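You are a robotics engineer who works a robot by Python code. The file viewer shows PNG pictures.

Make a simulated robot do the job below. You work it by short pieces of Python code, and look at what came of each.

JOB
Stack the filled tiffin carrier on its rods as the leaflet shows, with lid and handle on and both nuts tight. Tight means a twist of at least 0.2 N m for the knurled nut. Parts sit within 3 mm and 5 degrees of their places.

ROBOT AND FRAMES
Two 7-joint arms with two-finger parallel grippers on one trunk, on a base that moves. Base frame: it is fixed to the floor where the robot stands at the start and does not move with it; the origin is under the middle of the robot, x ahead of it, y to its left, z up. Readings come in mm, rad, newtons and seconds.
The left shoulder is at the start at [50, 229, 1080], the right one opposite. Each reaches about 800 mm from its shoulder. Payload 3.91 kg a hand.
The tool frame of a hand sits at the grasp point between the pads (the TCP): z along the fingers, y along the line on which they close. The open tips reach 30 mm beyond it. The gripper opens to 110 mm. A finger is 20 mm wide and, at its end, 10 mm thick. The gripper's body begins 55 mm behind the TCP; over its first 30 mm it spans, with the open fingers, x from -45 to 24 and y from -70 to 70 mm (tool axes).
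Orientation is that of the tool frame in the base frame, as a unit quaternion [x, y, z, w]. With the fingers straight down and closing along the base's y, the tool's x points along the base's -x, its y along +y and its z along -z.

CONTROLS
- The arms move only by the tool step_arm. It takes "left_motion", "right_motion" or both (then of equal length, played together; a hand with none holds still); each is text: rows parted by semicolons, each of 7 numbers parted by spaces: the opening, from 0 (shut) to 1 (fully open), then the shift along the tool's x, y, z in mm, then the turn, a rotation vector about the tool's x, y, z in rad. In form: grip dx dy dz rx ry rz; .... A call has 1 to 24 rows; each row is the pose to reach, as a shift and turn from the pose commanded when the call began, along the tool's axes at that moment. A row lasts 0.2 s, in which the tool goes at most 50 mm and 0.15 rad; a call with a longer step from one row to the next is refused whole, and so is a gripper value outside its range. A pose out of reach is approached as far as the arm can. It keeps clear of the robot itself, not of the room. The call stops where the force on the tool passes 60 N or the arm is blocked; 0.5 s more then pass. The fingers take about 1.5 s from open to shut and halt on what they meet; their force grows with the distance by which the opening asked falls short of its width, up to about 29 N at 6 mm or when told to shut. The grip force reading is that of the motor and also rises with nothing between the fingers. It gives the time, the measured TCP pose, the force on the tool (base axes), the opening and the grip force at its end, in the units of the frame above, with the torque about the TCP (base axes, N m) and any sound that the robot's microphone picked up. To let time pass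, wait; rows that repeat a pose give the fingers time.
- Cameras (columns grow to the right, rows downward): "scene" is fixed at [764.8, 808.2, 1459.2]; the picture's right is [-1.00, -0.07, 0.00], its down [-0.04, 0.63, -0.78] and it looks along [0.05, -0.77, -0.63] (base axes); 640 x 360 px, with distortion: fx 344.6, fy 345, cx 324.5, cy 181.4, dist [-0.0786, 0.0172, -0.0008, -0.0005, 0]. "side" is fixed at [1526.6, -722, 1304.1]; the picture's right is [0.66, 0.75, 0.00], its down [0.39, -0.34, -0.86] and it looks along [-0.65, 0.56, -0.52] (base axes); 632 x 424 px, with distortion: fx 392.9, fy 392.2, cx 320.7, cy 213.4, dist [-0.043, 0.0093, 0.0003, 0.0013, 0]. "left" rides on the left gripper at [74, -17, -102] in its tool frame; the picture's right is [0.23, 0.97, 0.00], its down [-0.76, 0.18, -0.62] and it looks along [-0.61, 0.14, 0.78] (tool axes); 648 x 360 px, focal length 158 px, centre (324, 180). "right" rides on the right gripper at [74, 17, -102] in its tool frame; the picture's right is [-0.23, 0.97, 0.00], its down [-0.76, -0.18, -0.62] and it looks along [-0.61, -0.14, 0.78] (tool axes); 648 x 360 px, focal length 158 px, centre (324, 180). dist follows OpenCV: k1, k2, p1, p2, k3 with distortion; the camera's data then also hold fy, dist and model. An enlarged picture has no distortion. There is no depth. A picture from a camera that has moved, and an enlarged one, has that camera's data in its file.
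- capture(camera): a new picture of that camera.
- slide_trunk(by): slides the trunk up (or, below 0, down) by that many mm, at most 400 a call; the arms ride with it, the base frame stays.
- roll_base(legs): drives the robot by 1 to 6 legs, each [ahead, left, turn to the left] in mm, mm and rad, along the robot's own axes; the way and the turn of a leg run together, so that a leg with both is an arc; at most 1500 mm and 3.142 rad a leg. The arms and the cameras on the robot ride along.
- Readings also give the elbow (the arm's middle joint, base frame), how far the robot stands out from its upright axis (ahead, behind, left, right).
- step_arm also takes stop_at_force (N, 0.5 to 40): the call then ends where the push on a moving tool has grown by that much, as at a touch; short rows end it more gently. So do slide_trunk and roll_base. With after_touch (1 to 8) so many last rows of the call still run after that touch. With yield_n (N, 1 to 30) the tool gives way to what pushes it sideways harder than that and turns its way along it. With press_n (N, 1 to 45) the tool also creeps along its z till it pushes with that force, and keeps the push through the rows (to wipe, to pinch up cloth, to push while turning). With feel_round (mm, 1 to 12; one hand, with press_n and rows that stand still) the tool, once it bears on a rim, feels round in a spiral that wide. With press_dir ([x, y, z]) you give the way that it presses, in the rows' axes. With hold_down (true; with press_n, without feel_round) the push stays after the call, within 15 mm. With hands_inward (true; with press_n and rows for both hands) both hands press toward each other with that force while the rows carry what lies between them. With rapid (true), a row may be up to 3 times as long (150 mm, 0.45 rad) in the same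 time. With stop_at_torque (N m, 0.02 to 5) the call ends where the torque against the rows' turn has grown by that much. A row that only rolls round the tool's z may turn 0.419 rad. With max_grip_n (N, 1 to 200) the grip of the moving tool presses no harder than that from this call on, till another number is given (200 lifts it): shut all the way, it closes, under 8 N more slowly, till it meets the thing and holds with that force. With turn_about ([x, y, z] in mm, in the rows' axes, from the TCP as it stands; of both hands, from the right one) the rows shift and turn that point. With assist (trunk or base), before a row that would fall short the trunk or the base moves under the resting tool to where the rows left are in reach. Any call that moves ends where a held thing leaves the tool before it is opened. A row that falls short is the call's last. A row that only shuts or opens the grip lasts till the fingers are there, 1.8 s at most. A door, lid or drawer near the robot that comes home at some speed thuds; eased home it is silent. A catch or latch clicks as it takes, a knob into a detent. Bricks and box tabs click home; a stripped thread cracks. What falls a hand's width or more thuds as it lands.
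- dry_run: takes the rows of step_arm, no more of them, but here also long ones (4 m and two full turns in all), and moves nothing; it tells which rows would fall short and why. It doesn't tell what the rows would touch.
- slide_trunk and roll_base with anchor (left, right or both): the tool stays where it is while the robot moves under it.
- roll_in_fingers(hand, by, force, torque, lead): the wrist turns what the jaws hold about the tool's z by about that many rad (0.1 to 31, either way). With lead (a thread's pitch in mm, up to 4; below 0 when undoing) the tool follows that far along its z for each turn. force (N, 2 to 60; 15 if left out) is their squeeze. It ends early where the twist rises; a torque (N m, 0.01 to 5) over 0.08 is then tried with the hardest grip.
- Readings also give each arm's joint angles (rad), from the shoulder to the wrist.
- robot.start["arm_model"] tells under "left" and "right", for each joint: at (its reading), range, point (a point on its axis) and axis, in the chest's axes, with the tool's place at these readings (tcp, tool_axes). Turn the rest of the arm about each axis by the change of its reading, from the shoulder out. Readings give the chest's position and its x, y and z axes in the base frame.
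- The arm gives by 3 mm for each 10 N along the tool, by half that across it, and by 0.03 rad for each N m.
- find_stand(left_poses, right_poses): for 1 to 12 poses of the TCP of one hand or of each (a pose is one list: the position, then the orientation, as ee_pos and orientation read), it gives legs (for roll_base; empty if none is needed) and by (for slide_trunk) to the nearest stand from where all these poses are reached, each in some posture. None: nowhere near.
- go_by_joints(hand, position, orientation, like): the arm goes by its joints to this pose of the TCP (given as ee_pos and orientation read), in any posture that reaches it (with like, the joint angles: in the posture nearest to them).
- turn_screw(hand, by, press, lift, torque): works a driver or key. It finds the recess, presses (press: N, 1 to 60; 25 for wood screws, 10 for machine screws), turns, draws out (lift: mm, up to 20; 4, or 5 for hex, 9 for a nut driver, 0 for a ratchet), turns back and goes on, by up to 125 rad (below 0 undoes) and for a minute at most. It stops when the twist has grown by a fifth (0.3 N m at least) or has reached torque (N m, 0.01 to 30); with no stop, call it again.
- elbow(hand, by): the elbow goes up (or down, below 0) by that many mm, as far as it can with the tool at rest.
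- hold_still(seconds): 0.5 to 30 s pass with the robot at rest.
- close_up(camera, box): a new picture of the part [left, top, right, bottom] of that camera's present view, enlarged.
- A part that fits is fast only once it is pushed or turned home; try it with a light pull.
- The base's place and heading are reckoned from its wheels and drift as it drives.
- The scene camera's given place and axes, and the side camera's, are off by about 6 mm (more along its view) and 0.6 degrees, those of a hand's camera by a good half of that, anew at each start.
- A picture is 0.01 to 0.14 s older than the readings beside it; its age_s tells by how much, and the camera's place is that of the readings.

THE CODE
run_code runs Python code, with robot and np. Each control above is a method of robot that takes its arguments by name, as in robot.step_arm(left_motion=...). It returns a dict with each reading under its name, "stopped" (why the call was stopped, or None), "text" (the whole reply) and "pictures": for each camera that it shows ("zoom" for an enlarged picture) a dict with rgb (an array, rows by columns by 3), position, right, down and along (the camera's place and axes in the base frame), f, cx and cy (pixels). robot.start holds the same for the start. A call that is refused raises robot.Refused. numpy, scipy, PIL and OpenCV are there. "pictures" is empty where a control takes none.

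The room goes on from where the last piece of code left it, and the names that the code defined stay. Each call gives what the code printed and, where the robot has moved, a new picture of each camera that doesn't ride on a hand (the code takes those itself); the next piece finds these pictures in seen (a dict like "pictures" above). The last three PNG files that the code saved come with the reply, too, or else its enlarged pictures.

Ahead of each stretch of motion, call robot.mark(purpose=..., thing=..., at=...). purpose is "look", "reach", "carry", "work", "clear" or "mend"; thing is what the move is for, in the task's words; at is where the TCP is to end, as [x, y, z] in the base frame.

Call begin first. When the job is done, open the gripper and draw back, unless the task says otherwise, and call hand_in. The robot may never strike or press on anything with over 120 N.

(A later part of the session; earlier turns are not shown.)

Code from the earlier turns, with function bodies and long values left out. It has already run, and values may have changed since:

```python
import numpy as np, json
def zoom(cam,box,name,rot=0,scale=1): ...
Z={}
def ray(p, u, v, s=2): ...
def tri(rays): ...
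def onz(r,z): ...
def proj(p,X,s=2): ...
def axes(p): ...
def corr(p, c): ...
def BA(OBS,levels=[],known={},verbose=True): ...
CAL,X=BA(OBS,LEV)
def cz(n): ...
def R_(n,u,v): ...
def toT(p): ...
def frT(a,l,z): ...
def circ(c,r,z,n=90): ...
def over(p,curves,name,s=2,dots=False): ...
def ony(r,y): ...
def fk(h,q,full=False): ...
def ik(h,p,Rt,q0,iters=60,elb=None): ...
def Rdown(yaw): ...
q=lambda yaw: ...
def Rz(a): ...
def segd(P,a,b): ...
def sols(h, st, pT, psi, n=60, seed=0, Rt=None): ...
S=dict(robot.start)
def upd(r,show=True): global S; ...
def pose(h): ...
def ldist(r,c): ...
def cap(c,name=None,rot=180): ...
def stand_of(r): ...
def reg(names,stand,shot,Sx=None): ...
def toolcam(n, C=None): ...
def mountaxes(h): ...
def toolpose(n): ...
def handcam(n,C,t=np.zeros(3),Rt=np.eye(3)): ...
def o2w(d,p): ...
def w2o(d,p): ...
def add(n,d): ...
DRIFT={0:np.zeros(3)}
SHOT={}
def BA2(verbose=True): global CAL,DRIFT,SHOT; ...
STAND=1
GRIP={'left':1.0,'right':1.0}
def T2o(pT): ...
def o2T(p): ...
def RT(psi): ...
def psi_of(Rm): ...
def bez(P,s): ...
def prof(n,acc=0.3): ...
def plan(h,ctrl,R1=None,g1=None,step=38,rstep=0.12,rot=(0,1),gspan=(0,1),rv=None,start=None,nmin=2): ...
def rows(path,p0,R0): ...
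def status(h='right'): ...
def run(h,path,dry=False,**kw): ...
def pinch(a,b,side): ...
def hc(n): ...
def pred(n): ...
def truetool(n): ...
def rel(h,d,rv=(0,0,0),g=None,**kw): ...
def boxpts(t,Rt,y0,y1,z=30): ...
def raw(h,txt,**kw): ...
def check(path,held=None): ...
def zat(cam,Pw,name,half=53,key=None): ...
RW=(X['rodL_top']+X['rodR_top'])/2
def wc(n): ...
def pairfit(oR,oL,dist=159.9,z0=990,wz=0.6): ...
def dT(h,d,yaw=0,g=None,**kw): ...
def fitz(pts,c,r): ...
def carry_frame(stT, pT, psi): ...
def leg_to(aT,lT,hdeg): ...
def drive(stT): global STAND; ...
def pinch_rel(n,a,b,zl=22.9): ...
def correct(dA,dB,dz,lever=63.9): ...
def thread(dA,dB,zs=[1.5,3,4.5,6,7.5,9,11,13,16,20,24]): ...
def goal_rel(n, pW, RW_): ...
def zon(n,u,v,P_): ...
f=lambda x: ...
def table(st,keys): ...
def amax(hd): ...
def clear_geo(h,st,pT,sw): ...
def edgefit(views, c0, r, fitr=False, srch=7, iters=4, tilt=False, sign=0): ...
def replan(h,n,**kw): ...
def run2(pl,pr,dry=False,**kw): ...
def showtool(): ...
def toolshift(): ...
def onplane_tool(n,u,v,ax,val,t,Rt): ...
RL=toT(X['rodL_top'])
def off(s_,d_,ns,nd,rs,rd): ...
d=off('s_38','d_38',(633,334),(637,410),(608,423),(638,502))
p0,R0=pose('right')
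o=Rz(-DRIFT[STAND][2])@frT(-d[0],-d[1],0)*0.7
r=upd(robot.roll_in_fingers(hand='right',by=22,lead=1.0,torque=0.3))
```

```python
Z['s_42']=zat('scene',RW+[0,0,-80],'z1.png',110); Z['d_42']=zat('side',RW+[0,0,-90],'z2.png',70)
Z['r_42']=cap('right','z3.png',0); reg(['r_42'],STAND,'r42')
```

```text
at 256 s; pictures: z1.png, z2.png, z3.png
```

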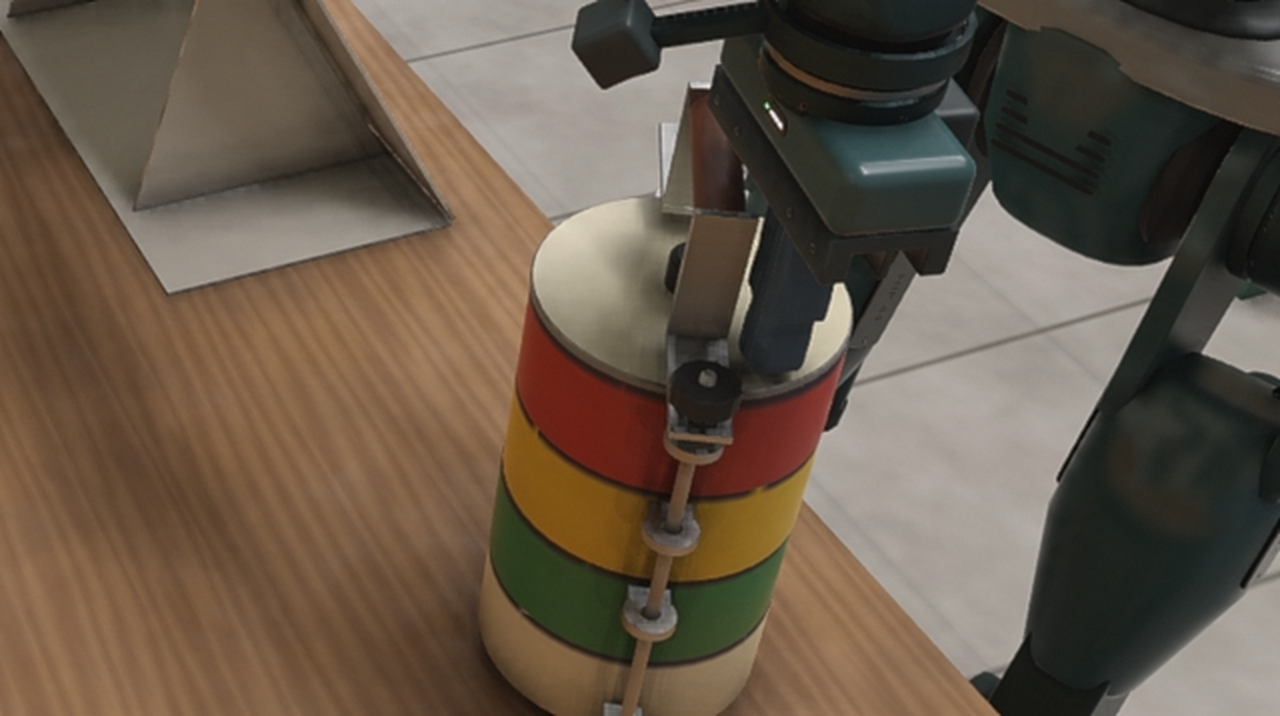

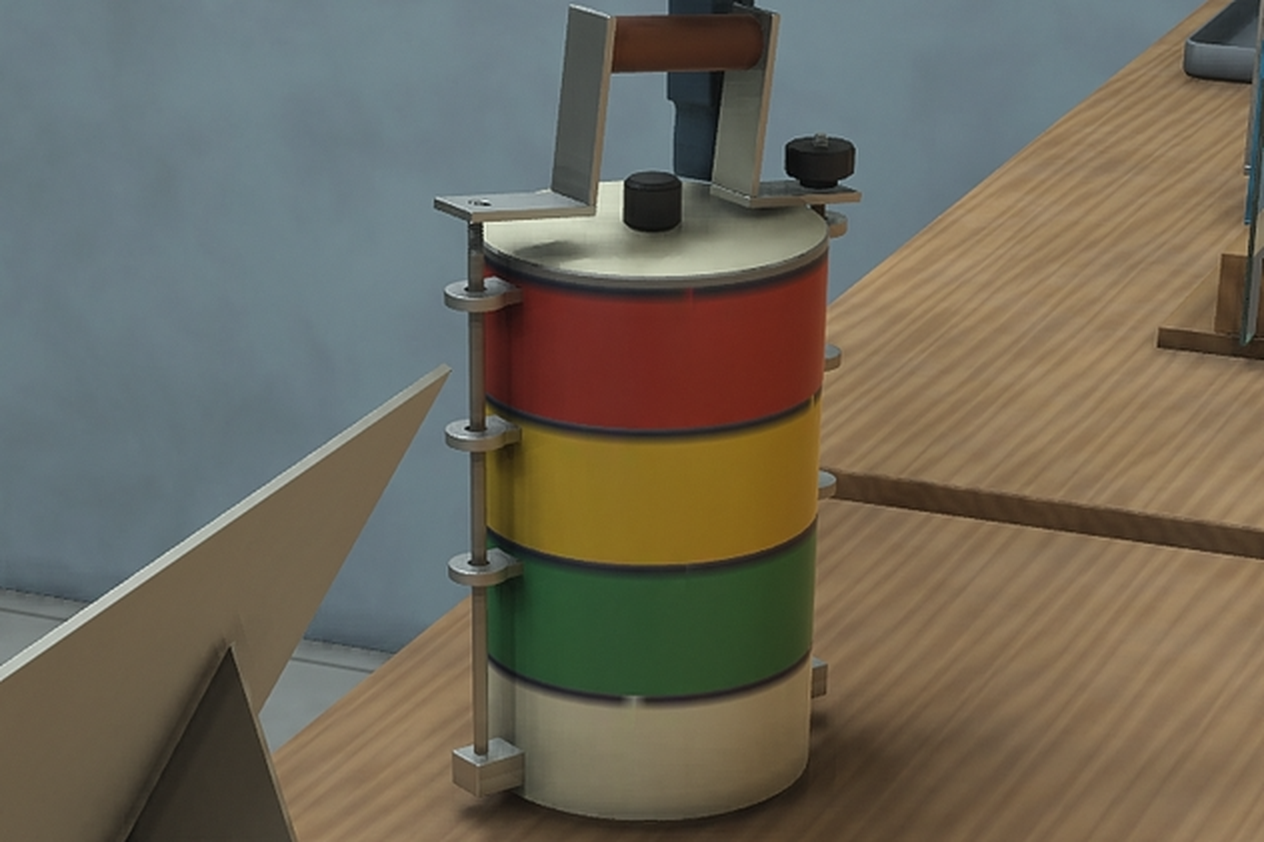

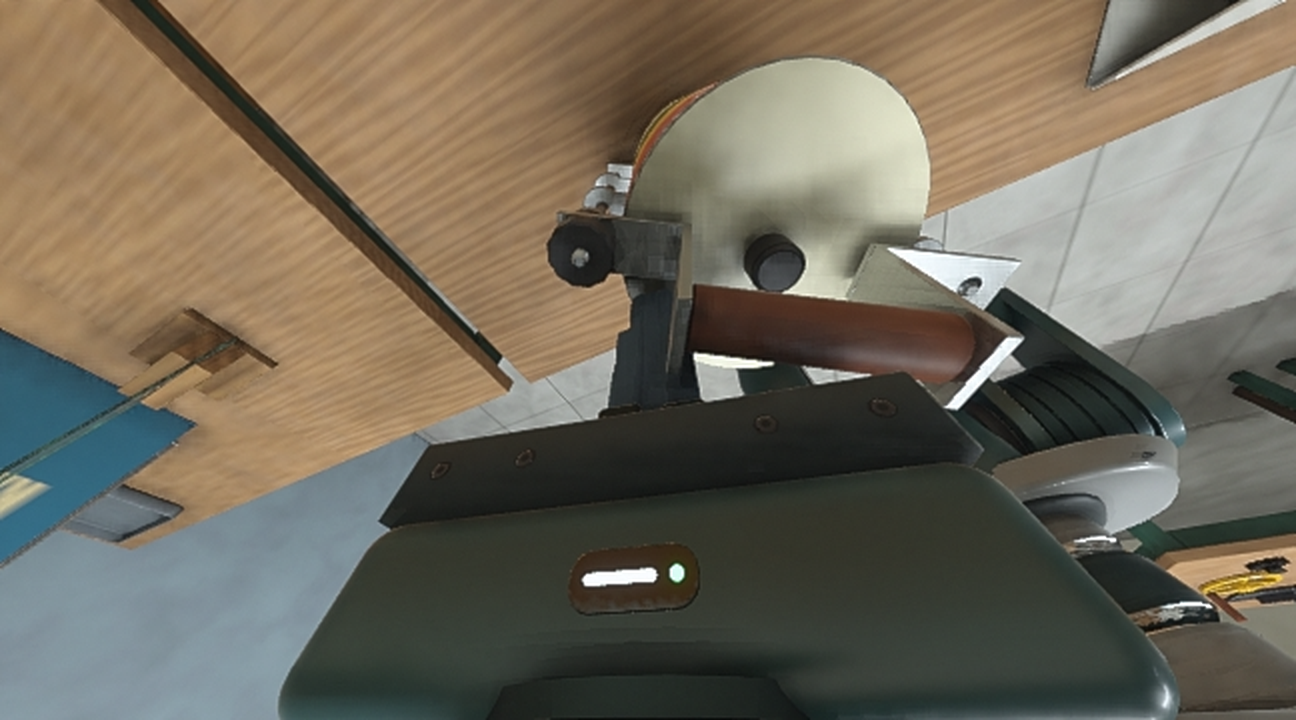

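```python
import inspect
print(DRIFT, STAND, SHOT)
status('right'); status('left')
```

```text
{0: array([0., 0., 0.]), 1: array([-0.98,  0.33,  0.01]), 2: array([-2.84,  1.7 ,  0.01]), 3: array([-3.65,  3.13,  0.01]), 4: array([-9.06,  2.86,  0.02]), 5: array([-8.09,  4.98,  0.02])} 5 {'l0': array([-0.07,  0.63, -0.23,  0.  ,  0.  , -0.  ]), 'l25': array([ 0.13,  0.17,  0.  ,  0.  , -0.  ,  0.  ]), 'l28': array([-0.03, -0.56, -0.05, -0.  ,  0.  ,  0.  ]), 'l29': array([-0.08,  0.01,  0.01,  0.  ,  0.  , -0.  ]), 'l31': array([-0.51, -0.06, -0.03, -0.  ,  0.  ,  0.  ]), 'l32': array([ 0.23,  0.26,  0.03,  0.  , -0.  , -0.  ]), 'r0': array([ 0.09, -0.62, -0.7 , -0.  ,  0.  ,  0.  ]), 'r1': array([ 0.41, -0.62, -0.26, -0.  ,  0.  , -0.  ]), 'r10': array([-0.12,  0.24, -0.08,  0.  ,  0.  , -0.  ]), 'r13': array([-0.49, -0.52,  0.24, -0.  ,  0.  , -0.  ]), 'r14': array([ 0.39,  0.34,  0.32,  0.  , -0.  , -0.  ]), 'r17': array([-0.22, -0.23,  0.34, -0.  , -0.  ,  0.  ]), 'r2': array([ 0.02,  0.53,  0.92, -0.  , -0.  ,  0.  ]), 'r20': array([ 0.22,  0.24,  0.04,  0.  , -0.  , -0.  ]), 'r23': array([ 0.11, -0.4 ,  0.1 , -0.  , -0.  ,  0.  ]), 'r24': array([-0.12,  0.4 , -0.26,  0.  ,  0.  , -0.  ]), 'r25': array([ 0.13, -0.1 , -0.01, -0.  , -0.  , -0.  ]), 'r28': array([ 0.27, -0.23,  0.27, -0.  , -0.  ,  0.  ]), 'r3': array([-0.49, -0.08, -0.26,  0.  , -0.  ,  0.  ]), 'r34': array([-0.18,  0.5 , -0.31,  0.  ,  0.  , -0.  ]), 'r5': array([-0.06, -0.09, -0.09, -0.  ,  0.  , -0.  ]), 'r6': array([ 0.1 ,  0.24, -0.04,  0.  , -0.  ,  0.  ]), 'r9': array([ 0.2 , -0.09,  0.12, -0.  , -0.  , -0.  ])}
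right T [599.21 -42.92 991.8 ] psi -12.97 z axis [ 0.34 -1.09] F [0.0, 0.0, -0.3] tq [-0.05, 0.0, 0.0] w 0.0 gf 23.1
   q [1.463, -0.04, -1.641, 1.377, -1.667, 1.506, 1.922] sh [ 327.69 -450.01 1243.2 ] elbow [ 614.27 -337.47 1210.3 ] leaf clear 169 rod clear 155
left T [ 494.95  169.41 1139.1 ] psi 114.91 z axis [-0.33 -0.16] F [0.9, -0.8, 0.4] tq [-0.01, 0.0, -0.01] w 39.7 gf 0.0
   q [1.6, 1.267, -1.311, 2.046, 1.719, -1.826, -0.604] sh [ 206.13   -8.43 1243.2 ] elbow [ 238.03  299.6  1253.2 ] leaf clear 600 rod clear 375
at 256 s; pictures: none, as the robot has not moved
```

```python
def T3(obs):
    x,e=tri([R_(n,u,v) for n,u,v in obs]); return toT(x),e
print('rodL',T3([('s_41',719,674),('s_42',707,375),('d_41',1000,503),('d_41b',964,364),('d_42',820,136)]))
for nm,ob in [('rodL',('d_41b',964,364)),('rodR',('d_41b',358,484)),('rodR',('d_42',478,203))]:
    o,d=R_(*ob); s=(975.3-o[2])/d[2]; print(nm,toT(o+s*d))
o,d=R_('d_41b',668,441); s=(971.5-o[2])/d[2]; print('knob',toT(o+s*d))
Pc=frT(595,-95,930)
Z['s_50']=zat('scene',Pc,'s_50.png',60); Z['d_50']=zat('side',Pc,'d_50.png',60)
Z['r_50']=cap('right','r_50.png',0)
```

```text
rodL (array([640.08, -29.43, 974.78]), [0.3, 0.7, 0.7, 0.4, 0.3])
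rodL [640.18 -30.92 975.3 ]
rodR [ 559.16 -167.93  975.3 ]
rodR [ 559.53 -167.87  975.3 ]
knob [599.4  -99.92 971.5 ]
at 256 s; pictures: s_50.png, d_50.png, r_50.png
```

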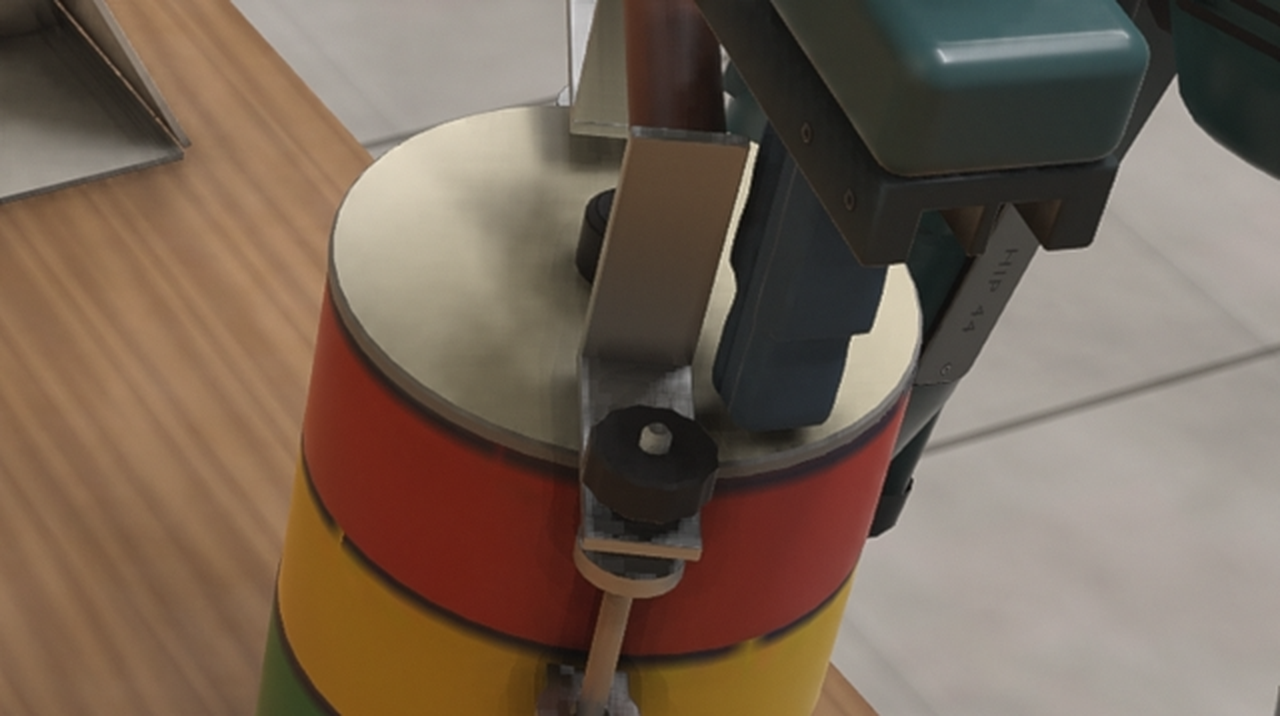

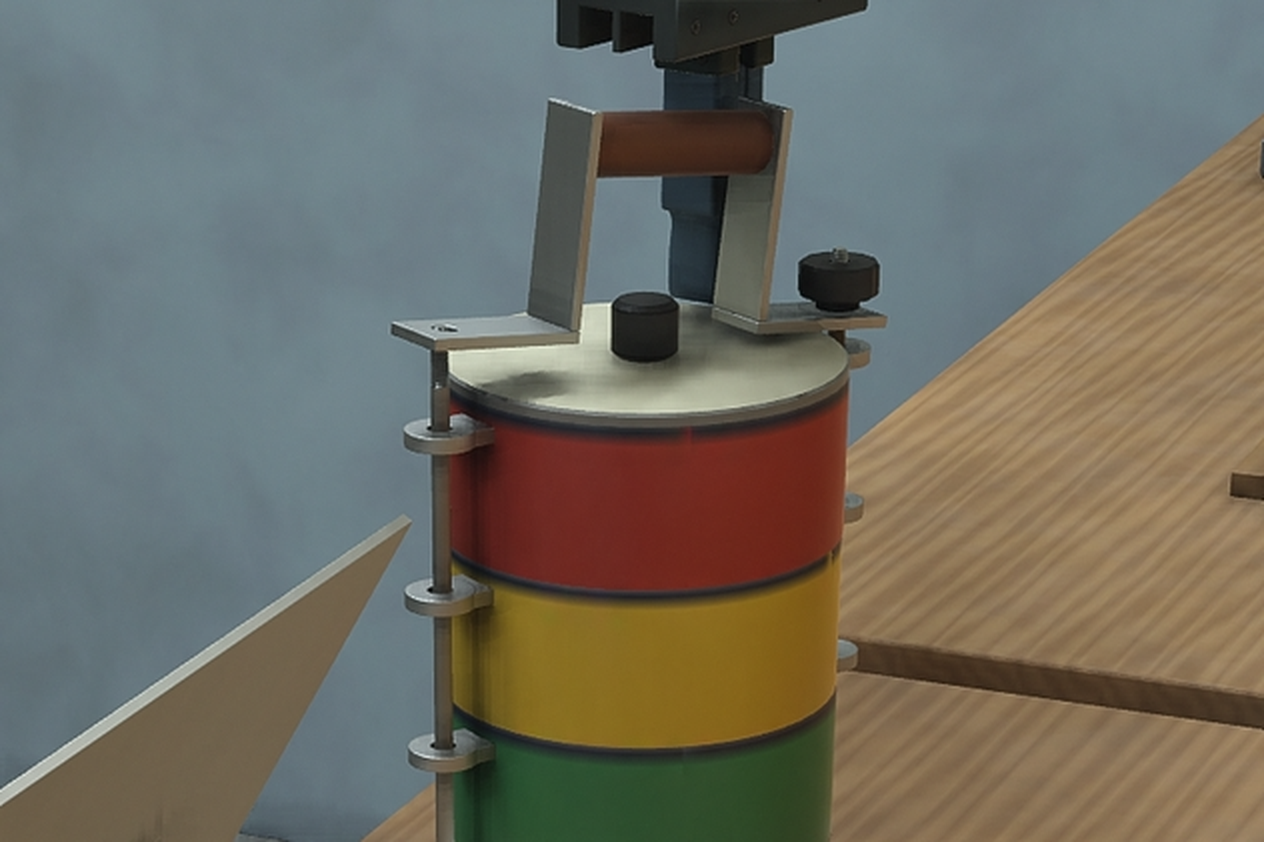

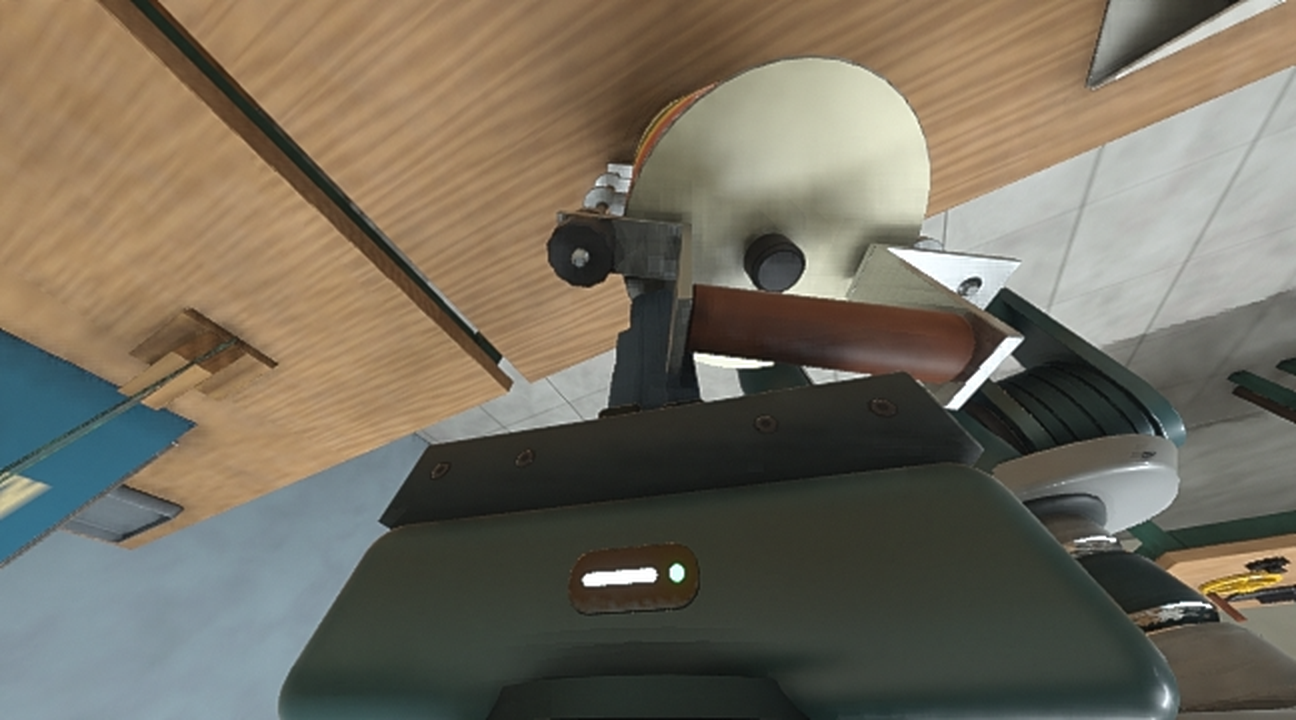

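```python
rodA=np.array([640.1,-29.6]); rodB=np.array([559.4,-167.9])
U=(rodA-rodB)/np.linalg.norm(rodA-rodB); Nn_=np.array([-U[1],U[0]])
def un(u,n,z): q=rodA+U*u+Nn_*n; return np.array([q[0],q[1],z])
def handle_pts(tilt):
    P=[]
    for n in np.linspace(-14,14,8):
        for z in np.linspace(957.5,1023,30): P+= [(-40,n,z),(-44,n,z),(-120,n,z),(-116,n,z)]
        for u in np.linspace(-40,14,25): P.append((u,n,957.5))
    for u in np.linspace(-116,-44,20):
        for t in np.linspace(0,6.28,12): P.append((u,10*np.cos(t),1012+10*np.sin(t)))
    P=np.array(P); c,s=np.cos(tilt),np.sin(tilt); du=P[:,0]+14; dz=P[:,2]-953.5
    P[:,0]=-14+c*du+s*dz; P[:,2]=953.5-s*du+c*dz
    return np.array([un(*p) for p in P])
def nut_pts():
    return np.array([un(13.4*np.cos(t),13.4*np.sin(t),z) for t in np.linspace(0,6.28,36) for z in (961,966,971.5)]+[un(0,0,975.5)])
def fing_clear(p,Rm,w,pts):
    W=np.array([T2o(q) for q in pts]); L=(W-p)@Rm; L[:,2]-=1.4
    th=np.interp(L[:,2],[-55,0,30],[17,14,10]); hx=np.where(L[:,2]<10,13,10)
    dx=np.maximum(abs(L[:,0])-hx,0); ay=abs(L[:,1]); dy=np.maximum(np.maximum(w/2-ay,ay-w/2-th),0); dz=np.maximum(L[:,2]-30,0)
    return np.sqrt(dx*dx+dy*dy+dz*dz).min()
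HP=handle_pts(np.radians(7)); NP=nut_pts()
Rg=RT(42)
pg=T2o(un(0,0,994.0))+0.7*Rg[:,0]
GRIP['right']=0.0
path1=plan('right',[T2o(un(-30,42,1000)),T2o(un(10,50,1025)),T2o(un(3,0,1035)),pg+[0,0,16]],Rg,0.38,step=12,rstep=0.11,rot=(0.1,0.9),gspan=(0.2,0.85))
path2=plan('right',[pg],Rg,0.38,step=7,start=path1[-1][:2]); path2=[(p,R,0.38) for p,R,g in path2]
print(fing_clear(*pose('right'),0,HP))
for p,R,g in path1+path2: print(o2T(p),round(psi_of(R)),round(g,2),'%.1f %.1f | lag %.1f'%(fing_clear(p,R,110*g,HP),fing_clear(p,R,110*g,NP),fing_clear(p,R,110*max(g-.12,0),NP)))
run('right',path1+path2,dry=True)
```

```text
0.0
[598.6  -42.35 992.33] -13 0.0 0.0 16.1 | lag 16.1
[597.37 -40.63 993.82] -13 0.0 0.9 17.1 | lag 17.1
[596.36 -37.68 996.28] -13 0.0 3.1 18.0 | lag 18.0
[596.17 -33.84 999.54] -11 0.0 4.8 18.8 | lag 18.8
[ 597.07  -29.66 1003.3 ] -7 0.01 5.3 19.0 | lag 19.0
[ 599.06  -25.73 1007.23] -3 0.05 5.8 18.2 | lag 18.1
[ 602.02  -22.4  1011.1 ] 3 0.09 7.9 16.4 | lag 16.4
[ 605.88  -19.87 1014.77] 9 0.13 8.4 15.0 | lag 15.1
[ 610.52  -18.31 1018.07] 15 0.18 6.6 15.5 | lag 15.7
[ 615.75  -17.83 1020.76] 21 0.22 2.7 16.4 | lag 16.9
[ 621.31  -18.46 1022.61] 26 0.26 5.1 15.9 | lag 15.9
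[ 626.93  -20.08 1023.37] 32 0.3 7.1 16.6 | lag 16.5
[ 632.26  -22.49 1022.75] 36 0.34 8.6 18.0 | lag 16.0
[ 636.67  -25.21 1020.49] 40 0.38 12.0 17.7 | lag 16.2
[ 639.39  -27.41 1016.96] 42 0.38 13.5 15.1 | lag 14.1
[ 640.45  -28.61 1013.39] 42 0.38 13.5 12.6 | lag 10.5
[ 640.64  -29.04 1010.91] 42 0.38 13.4 11.0 | lag 8.1
[ 640.62  -29.13 1010.  ] 42 0.38 13.3 10.3 | lag 7.2
[ 640.62  -29.13 1005.37] 42 0.38 13.3 7.9 | lag 2.6
[640.62 -29.13 998.58] 42 0.38 9.9 7.5 | lag 0.9
[640.62 -29.13 994.  ] 42 0.38 5.9 7.5 | lag 0.9
21 rows; every row is in reach
at 256 s; pictures: scene, side
```

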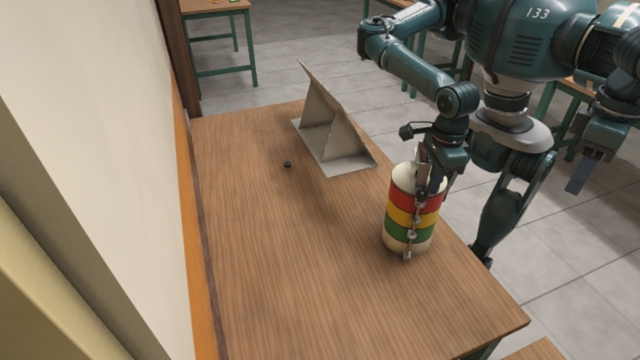

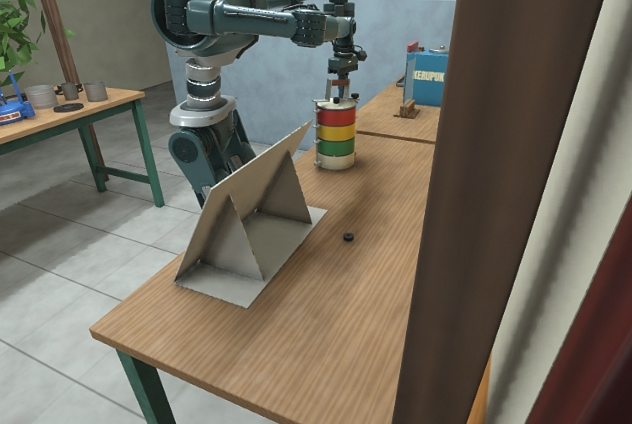

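```python
path1=plan('right',[T2o(un(-29,46,998)),T2o(un(22,56,1025)),T2o(un(6,0,1035)),pg+[0,0,16]],Rg,0.38,step=12,rstep=0.11,rot=(0.12,0.9),gspan=(0.25,0.85))
path2=plan('right',[pg],Rg,0.38,step=7,start=path1[-1][:2]); path2=[(p,R,0.38) for p,R,g in path2]
cl=[round(fing_clear(p,R,110*g,HP),1) for p,R,g in path1+path2]; print(cl,[round(fing_clear(p,R,110*g,NP),1) for p,R,g in path1+path2])
if min(cl[3:])>4.5:
    robot.mark(purpose='mend',thing='first knurled nut, run down too far',at=[float(v) for v in pg])
    r=run('right',path1+path2,stop_at_force=8)
    Z['r_51']=cap('right','r_51.png',0); reg(['r_51'],STAND,'r51')
    Pn=frT(*un(0,0,975))
    Z['s_51']=zat('scene',Pn,'s_51.png',30); Z['d_51']=zat('side',Pn,'d_51.png',30)
```

```text
[np.float64(0.0), np.float64(1.5), np.float64(4.4), np.float64(6.9), np.float64(8.6), np.float64(11.2), np.float64(13.9), np.float64(15.3), np.float64(13.8), np.float64(9.6), np.float64(10.3), np.float64(11.5), np.float64(12.1), np.float64(13.9), np.float64(14.6), np.float64(14.0), np.float64(13.5), np.float64(13.3), np.float64(13.3), np.float64(9.9), np.float64(5.9)] [np.float64(16.2), np.float64(17.4), np.float64(18.8), np.float64(19.9), np.float64(20.6), np.float64(19.4), np.float64(17.0), np.float64(14.6), np.float64(14.6), np.float64(15.6), np.float64(15.5), np.float64(16.4), np.float64(16.8), np.float64(17.8), np.float64(15.1), np.float64(12.7), np.float64(11.0), np.float64(10.3), np.float64(7.9), np.float64(7.5), np.float64(7.5)]
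t 260.9 stopped None
["right joints allow a turn about the tool's z of: [2.269, -3.665]"]
right T [639.98 -28.75 992.8 ] psi 42.25 z axis [-0.34 -0.05] F [-0.3, 0.2, 0.4] tq [0.01, 0.01, 0.01] w 41.5 gf 0.1
   q [1.471, -0.082, -1.635, 1.18, -1.637, 1.482, 0.799] sh [ 327.73 -449.92 1243.2 ] elbow [ 610.58 -327.   1209.7 ] leaf clear 173 rod clear 160
at 261 s; pictures: scene, side, r_51.png, s_51.png, d_51.png
```

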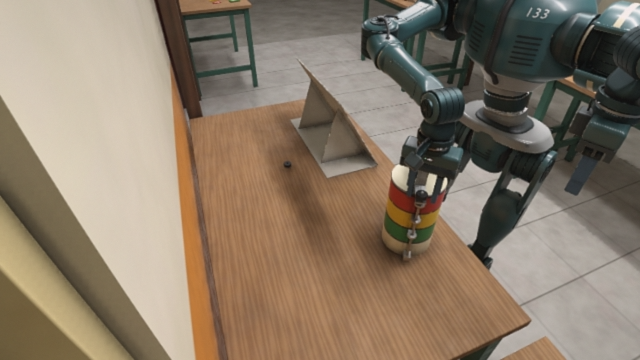

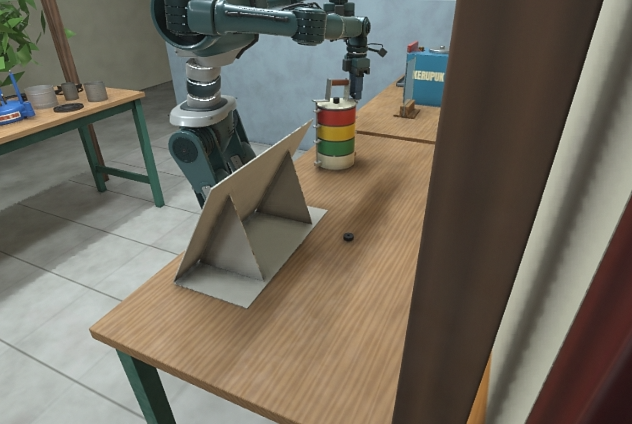

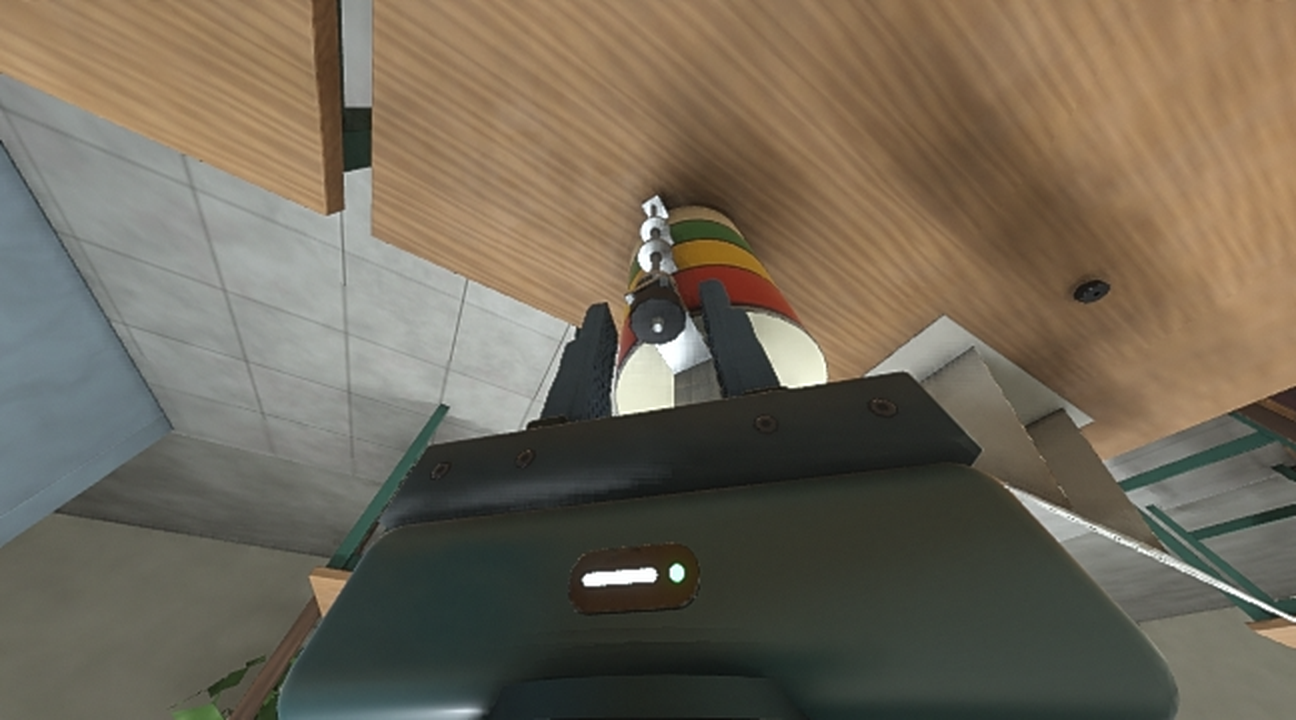

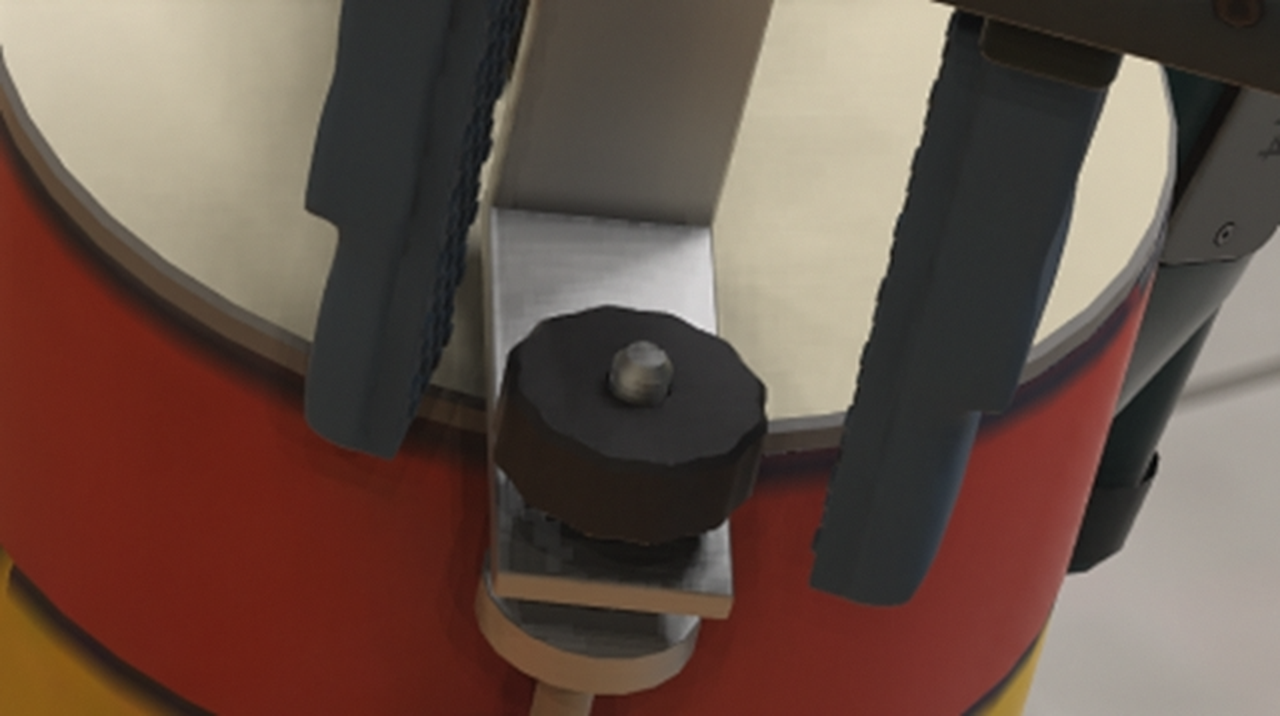

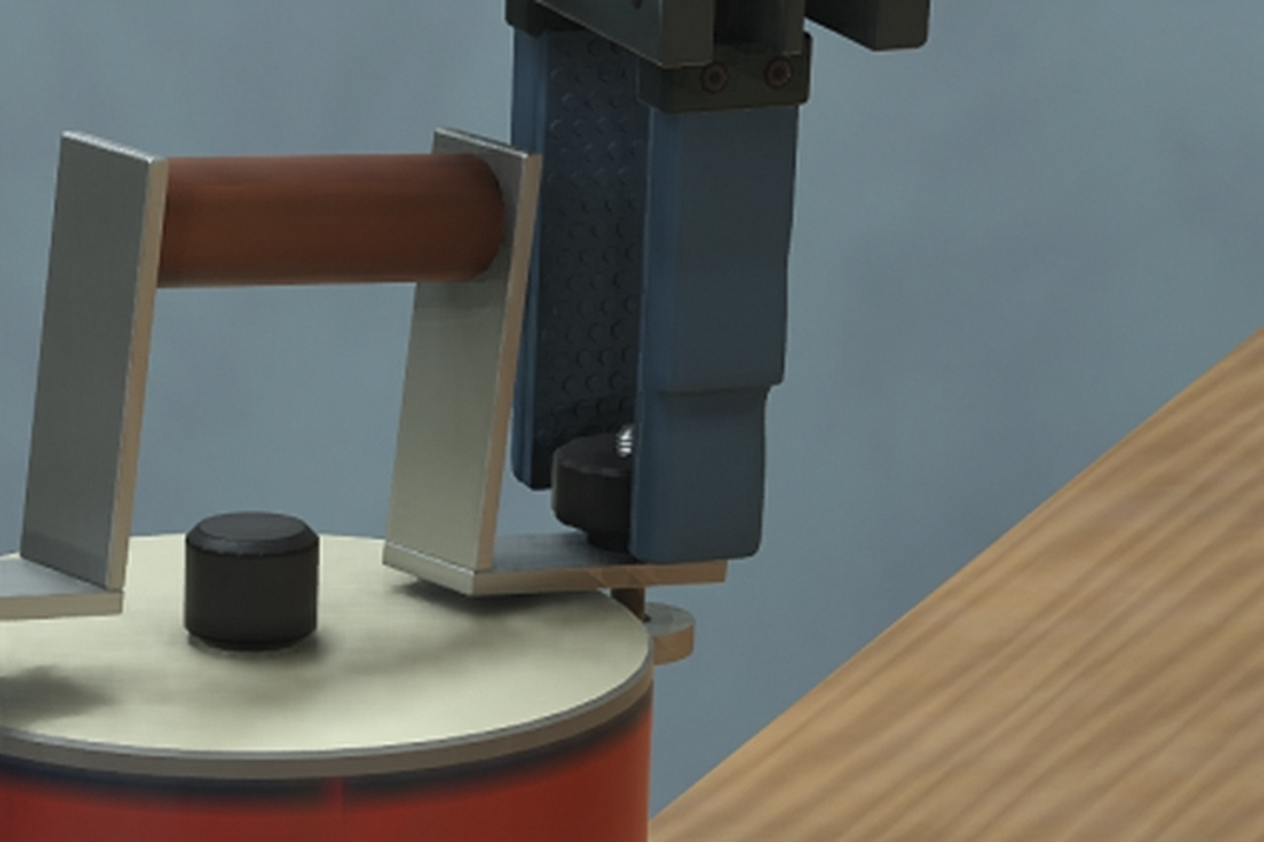

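```python
def in_tool(n,u,v,zt):
    c=handcam(n,CAL); o,d=ray(c,u,v); s=(zt-o[2])/d[2]; return o+s*d
try:
    print('rod tip in tool',in_tool('r_51',657,327,17.5),in_tool('r_51',657,327,18.9))
except Exception as e: print(e)
print('rod',T3([('s_51',641,356),('d_51',630,430)]))
def on_n(n,u,v,nv):
    o,d=R_(n,u,v); o=toT(o); d=toT(d); s=(nv-(o[:2]-rodA)@Nn_)/(d[:2]@Nn_); q=o+s*d; return np.array([(q[:2]-rodA)@U,nv,q[2]])
for nv in (-11,-12): print(on_n('d_51',541,155,nv),on_n('d_51',491,572,nv),on_n('d_51',725,563,nv),on_n('d_51',449,130,-nv))
# near finger: outer lower corners, step corners
p,Rm=pose('right'); pT=o2T(p)
for uv in [(760,553),(783,380),(798,108),(655,560),(662,392),(668,112),(634,558)]:
    o,d=R_('d_51',*uv); oo=w2o(DRIFT[STAND],o); dd=Rz(-DRIFT[STAND][2])@d; o_=Rm.T@(oo-p); d_=Rm.T@dd
    out=[]
    for xv in (10,-10):
        s=(xv-o_[0])/d_[0]; out.append(np.round(o_+s*d_,1))
    print(uv,out)
```

```text
rod tip in tool [-1.35 -0.2  17.5 ] [-2.22 -0.36 18.9 ]
rod (array([639.66, -29.84, 974.69]), [0.4, 0.4])
[ -31.54  -11.   1025.4 ] [-39.42 -11.   960.1 ] [ 11.62 -11.   953.37] [ -32.68   11.   1025.73]
[ -32.38  -12.   1025.68] [-40.25 -12.   960.45] [ 10.74 -12.   953.72] [ -31.86   12.   1025.46]
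(760, 553) [array([10. , 30.9, 31.5]), array([-10. ,  75.1,  18.7])]
(783, 380) [array([10. , 36.4,  2.2]), array([-10. ,  80.4,  -9.5])]
(798, 108) [array([ 10. ,  36.5, -40.5]), array([-10. ,  80.5, -50.6])]
(655, 560) [array([ 10. , -12.1,  43.5]), array([-10. ,  33.7,  30.3])]
(662, 392) [array([ 10. , -12.4,  15.5]), array([-10. ,  33.4,   3.3])]
(668, 112) [array([ 10. , -15.2, -29.5]), array([-10. ,  30.7, -40.1])]
(634, 558) [array([ 10. , -21.1,  45.4]), array([-10. ,  25. ,  32.1])]
at 261 s; pictures: none, as the robot has not moved
```

```python
robot.mark(purpose='mend',thing='first knurled nut: back it off so the handle lies flat',at=[float(v) for v in pose('right')[0]])
r=raw('right','0 0 0 0 0 0 0')
print(S['right_gripper_width'])
if 23<S['right_gripper_width']<28:
    ang=[0.08,0.22,0.42,0.66,0.92,1.18,1.44,1.70,1.96,2.22,2.48,2.74,3.0,3.24,3.44,3.58]
    r=raw('right','; '.join(f'0 0 0 0 0 0 {-a}' for a in ang),stop_at_torque=0.55)
Pc=frT(600,-99,960)
Z['s_52']=zat('scene',Pc,'s_52.png',53); Z['d_52']=zat('side',Pc,'d_52.png',45)
```

```text
t 261.6 stopped None
["right joints allow a turn about the tool's z of: [2.269, -3.665]"]
right T [640.16 -28.83 992.7 ] psi 42.25 z axis [-0.34 -0.05] F [0.1, -0.2, 0.6] tq [-0.04, -0.06, 0.01] w 25.5 gf 29.3
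   q [1.471, -0.082, -1.637, 1.178, -1.637, 1.484, 0.799] sh [ 327.79 -450.05 1243.17] elbow [ 610.58 -327.   1209.7 ] leaf clear 173 rod clear 160
25.5
t 265.2 stopped None
["right joints allow a turn about the tool's z of: [5.76, -0.175]"]
right T [640.04 -30.85 993.7 ] psi -112.63 z axis [-0.2  -0.44] F [-1.3, -2.6, 0.1] tq [-0.11, -0.01, -0.03] w 25.5 gf 28.8
   q [1.501, -0.086, -1.677, 1.18, -1.595, 1.459, -2.779] sh [ 327.56 -450.06 1243.19] elbow [ 610.84 -323.18 1216.9 ] leaf clear 181 rod clear 161
at 265 s; pictures: scene, side, s_52.png, d_52.png
```

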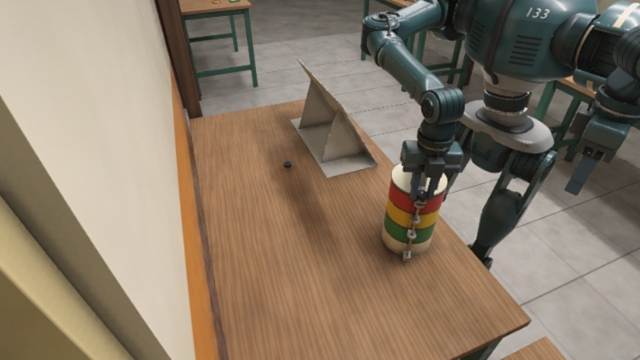

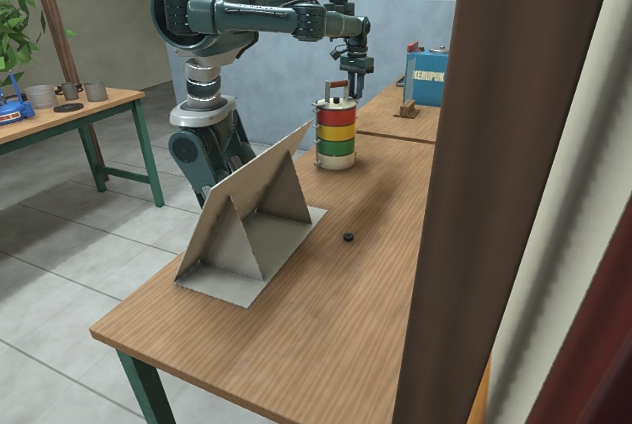

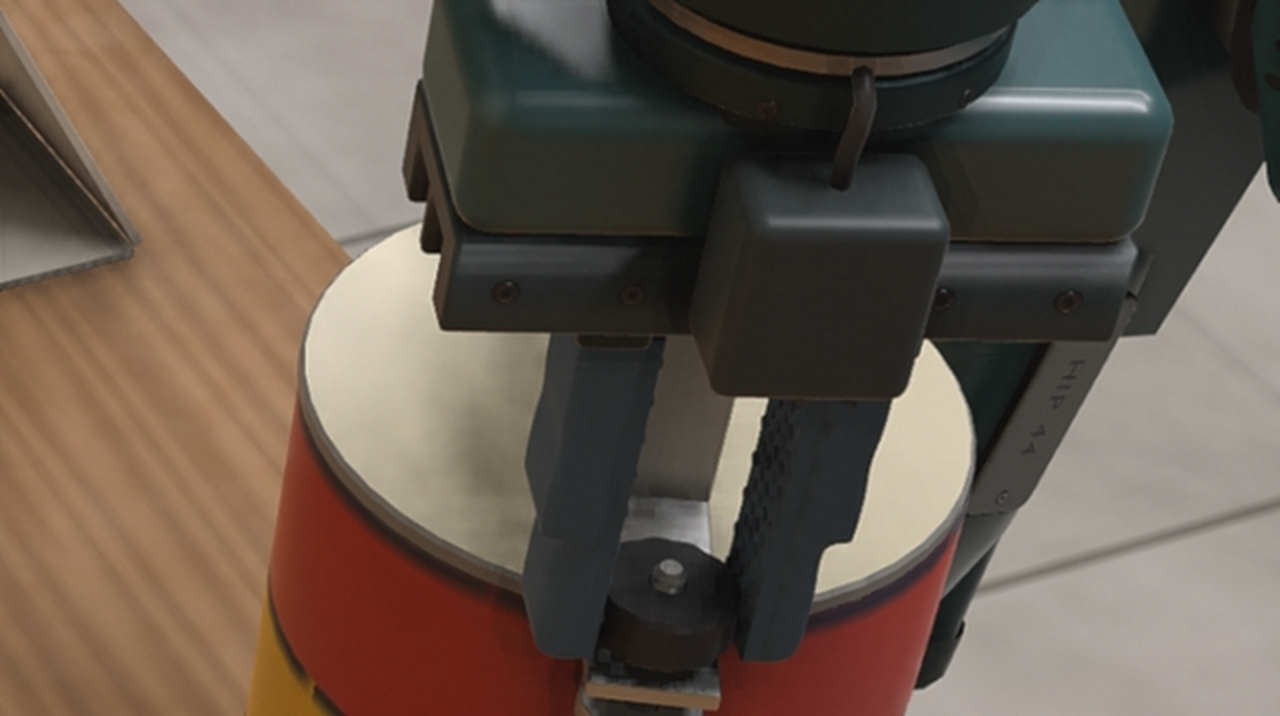

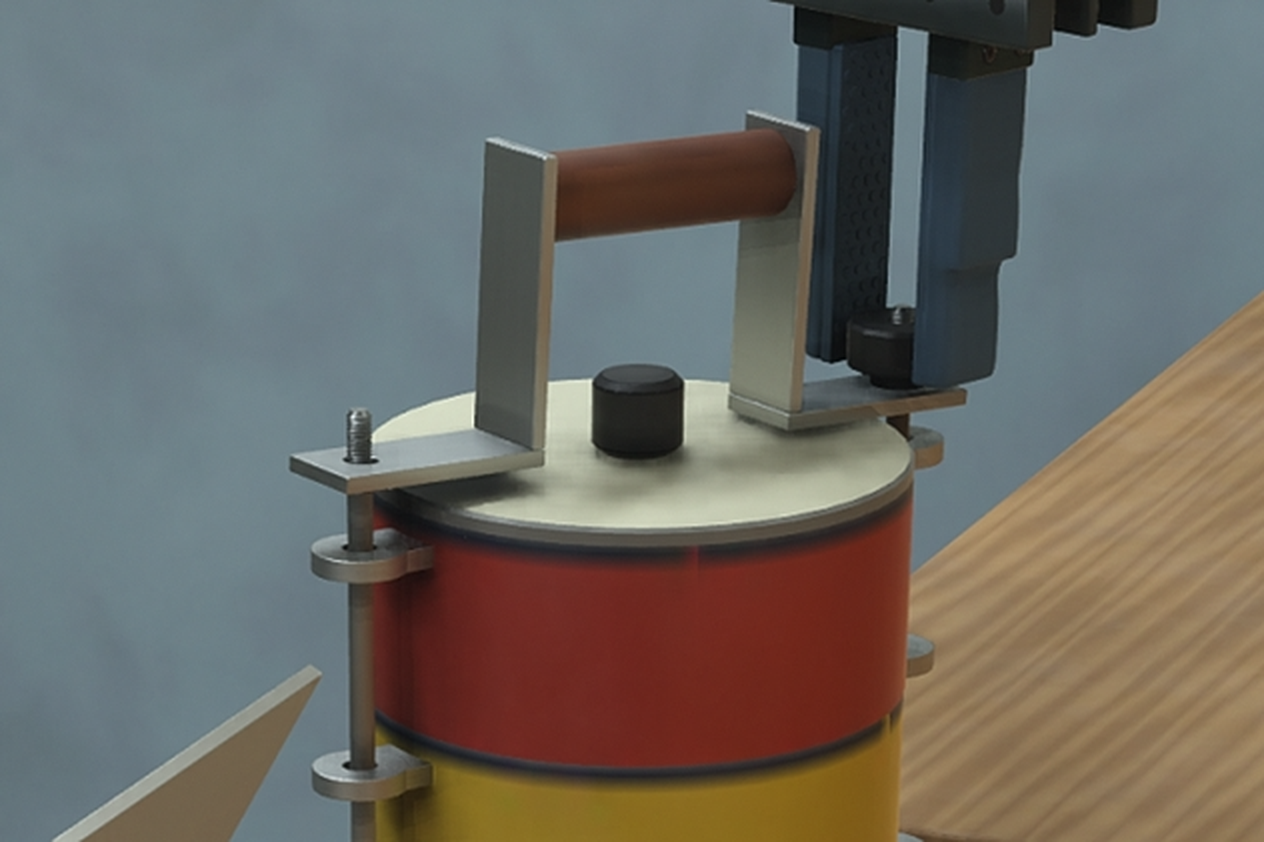

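```python
PB=frT(*rodB,975)
zt=zon('d_52',360,411,PB); zf=zon('d_52',361,458,PB); print(zt,zf, T3([('s_52',671,568),('d_52',900,309)]))
left=17.8-(zt[0]-zf[0]); print('still up',left,'rad needed',left/((18.5-left)/3.58))
robot.mark(purpose='mend',thing='first knurled nut: back it off so the handle lies flat',at=[float(v) for v in pose('right')[0]])
back=[0.15,0.5,0.9,1.3,1.7,2.1,2.5,2.9,3.3,3.7,4.1,4.5,4.9,5.25,5.5]
r=raw('right','0.3 0 0 0 0 0 0; '+'; '.join(f'0.3 0 0 0 0 0 {a}' for a in back),stop_at_torque=0.3)
```

```text
(np.float64(976.0), 0.5) (np.float64(965.3), 0.4) (array([640.43, -29.44, 974.65]), [0.1, 0.1])
still up 7.099999999999955 rad needed 2.229649122806995
t 269.0 stopped None
["right joints allow a turn about the tool's z of: [0.349, -5.585]"]
right T [639.14 -27.94 994.4 ] psi -67.92 z axis [-0.25 -0.07] F [-0.3, -0.1, 0.1] tq [-0.03, 0.04, -0.02] w 33.3 gf 0.1
   q [1.447, -0.08, -1.599, 1.182, -1.676, 1.508, 2.721] sh [ 327.69 -450.01 1243.3 ] elbow [ 610.29 -327.41 1205.6 ] leaf clear 169 rod clear 162
at 269 s; pictures: scene, side
```

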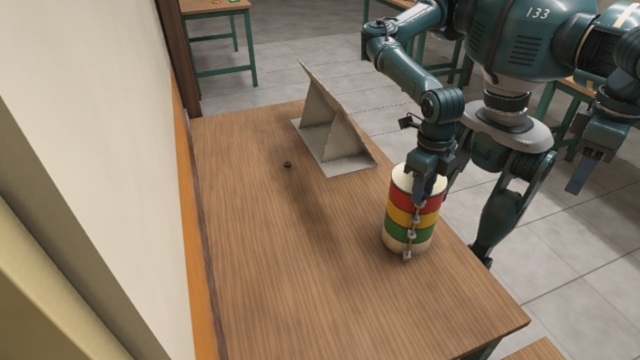

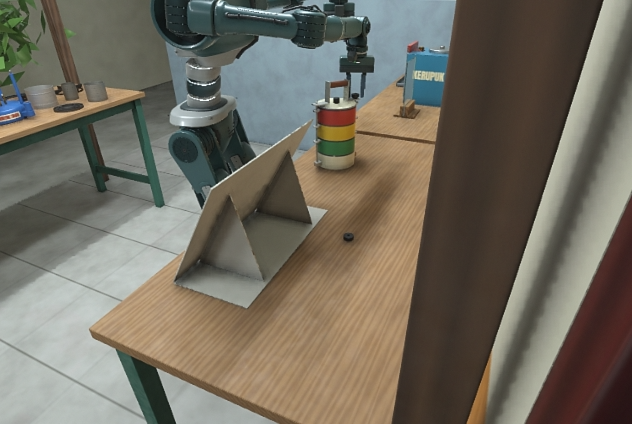

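```python
p,Rm=pose('right'); d=Rm.T@(Rz(-DRIFT[STAND][2])@frT(0.7,-1.3,-0.3))
r=raw('right',f'0.3 {d[0]:.2f} {d[1]:.2f} {d[2]:.2f} 0 0 0; 0 {d[0]:.2f} {d[1]:.2f} {d[2]:.2f} 0 0 0')
if 23<S['right_gripper_width']<28:
    ang=[0.1,0.3,0.58,0.9,1.22,1.54,1.86,2.18,2.46,2.68,2.8]
    r=raw('right','; '.join(f'0 0 0 0 0 0 {-a}' for a in ang),stop_at_torque=0.5)
Z['s_53']=zat('scene',Pc,'s_53.png',53); Z['d_53']=zat('side',Pc,'d_53.png',45)
Z['r_53']=cap('right','r_53.png',0); reg(['r_53'],STAND,'r53')
```

```text
t 269.6 stopped None
["right joints allow a turn about the tool's z of: [0.349, -5.585]"]
right T [641.1  -27.93 992.4 ] psi -67.92 z axis [-0.25 -0.07] F [-0.6, 1.1, 1.5] tq [-0.04, 0.02, -0.03] w 25.8 gf 29.4
   q [1.445, -0.075, -1.6, 1.185, -1.677, 1.508, 2.721] sh [ 327.64 -449.88 1243.31] elbow [ 609.65 -327.13 1202.9 ] leaf clear 167 rod clear 160
t 272.2 stopped None
["right joints allow a turn about the tool's z of: [3.142, -2.793]"]
right T [639.82 -28.13 992.7 ] psi 92.89 z axis [-0.22  0.13] F [-1.8, 2.2, 0.1] tq [0.04, -0.18, -0.03] w 25.8 gf 29.3
   q [1.484, -0.082, -1.653, 1.18, -1.621, 1.47, -0.084] sh [ 327.54 -449.61 1243.4 ] elbow [ 611.12 -326.03 1215.5 ] leaf clear 178 rod clear 160
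at 272 s; pictures: scene, side, s_53.png, d_53.png, r_53.png
```

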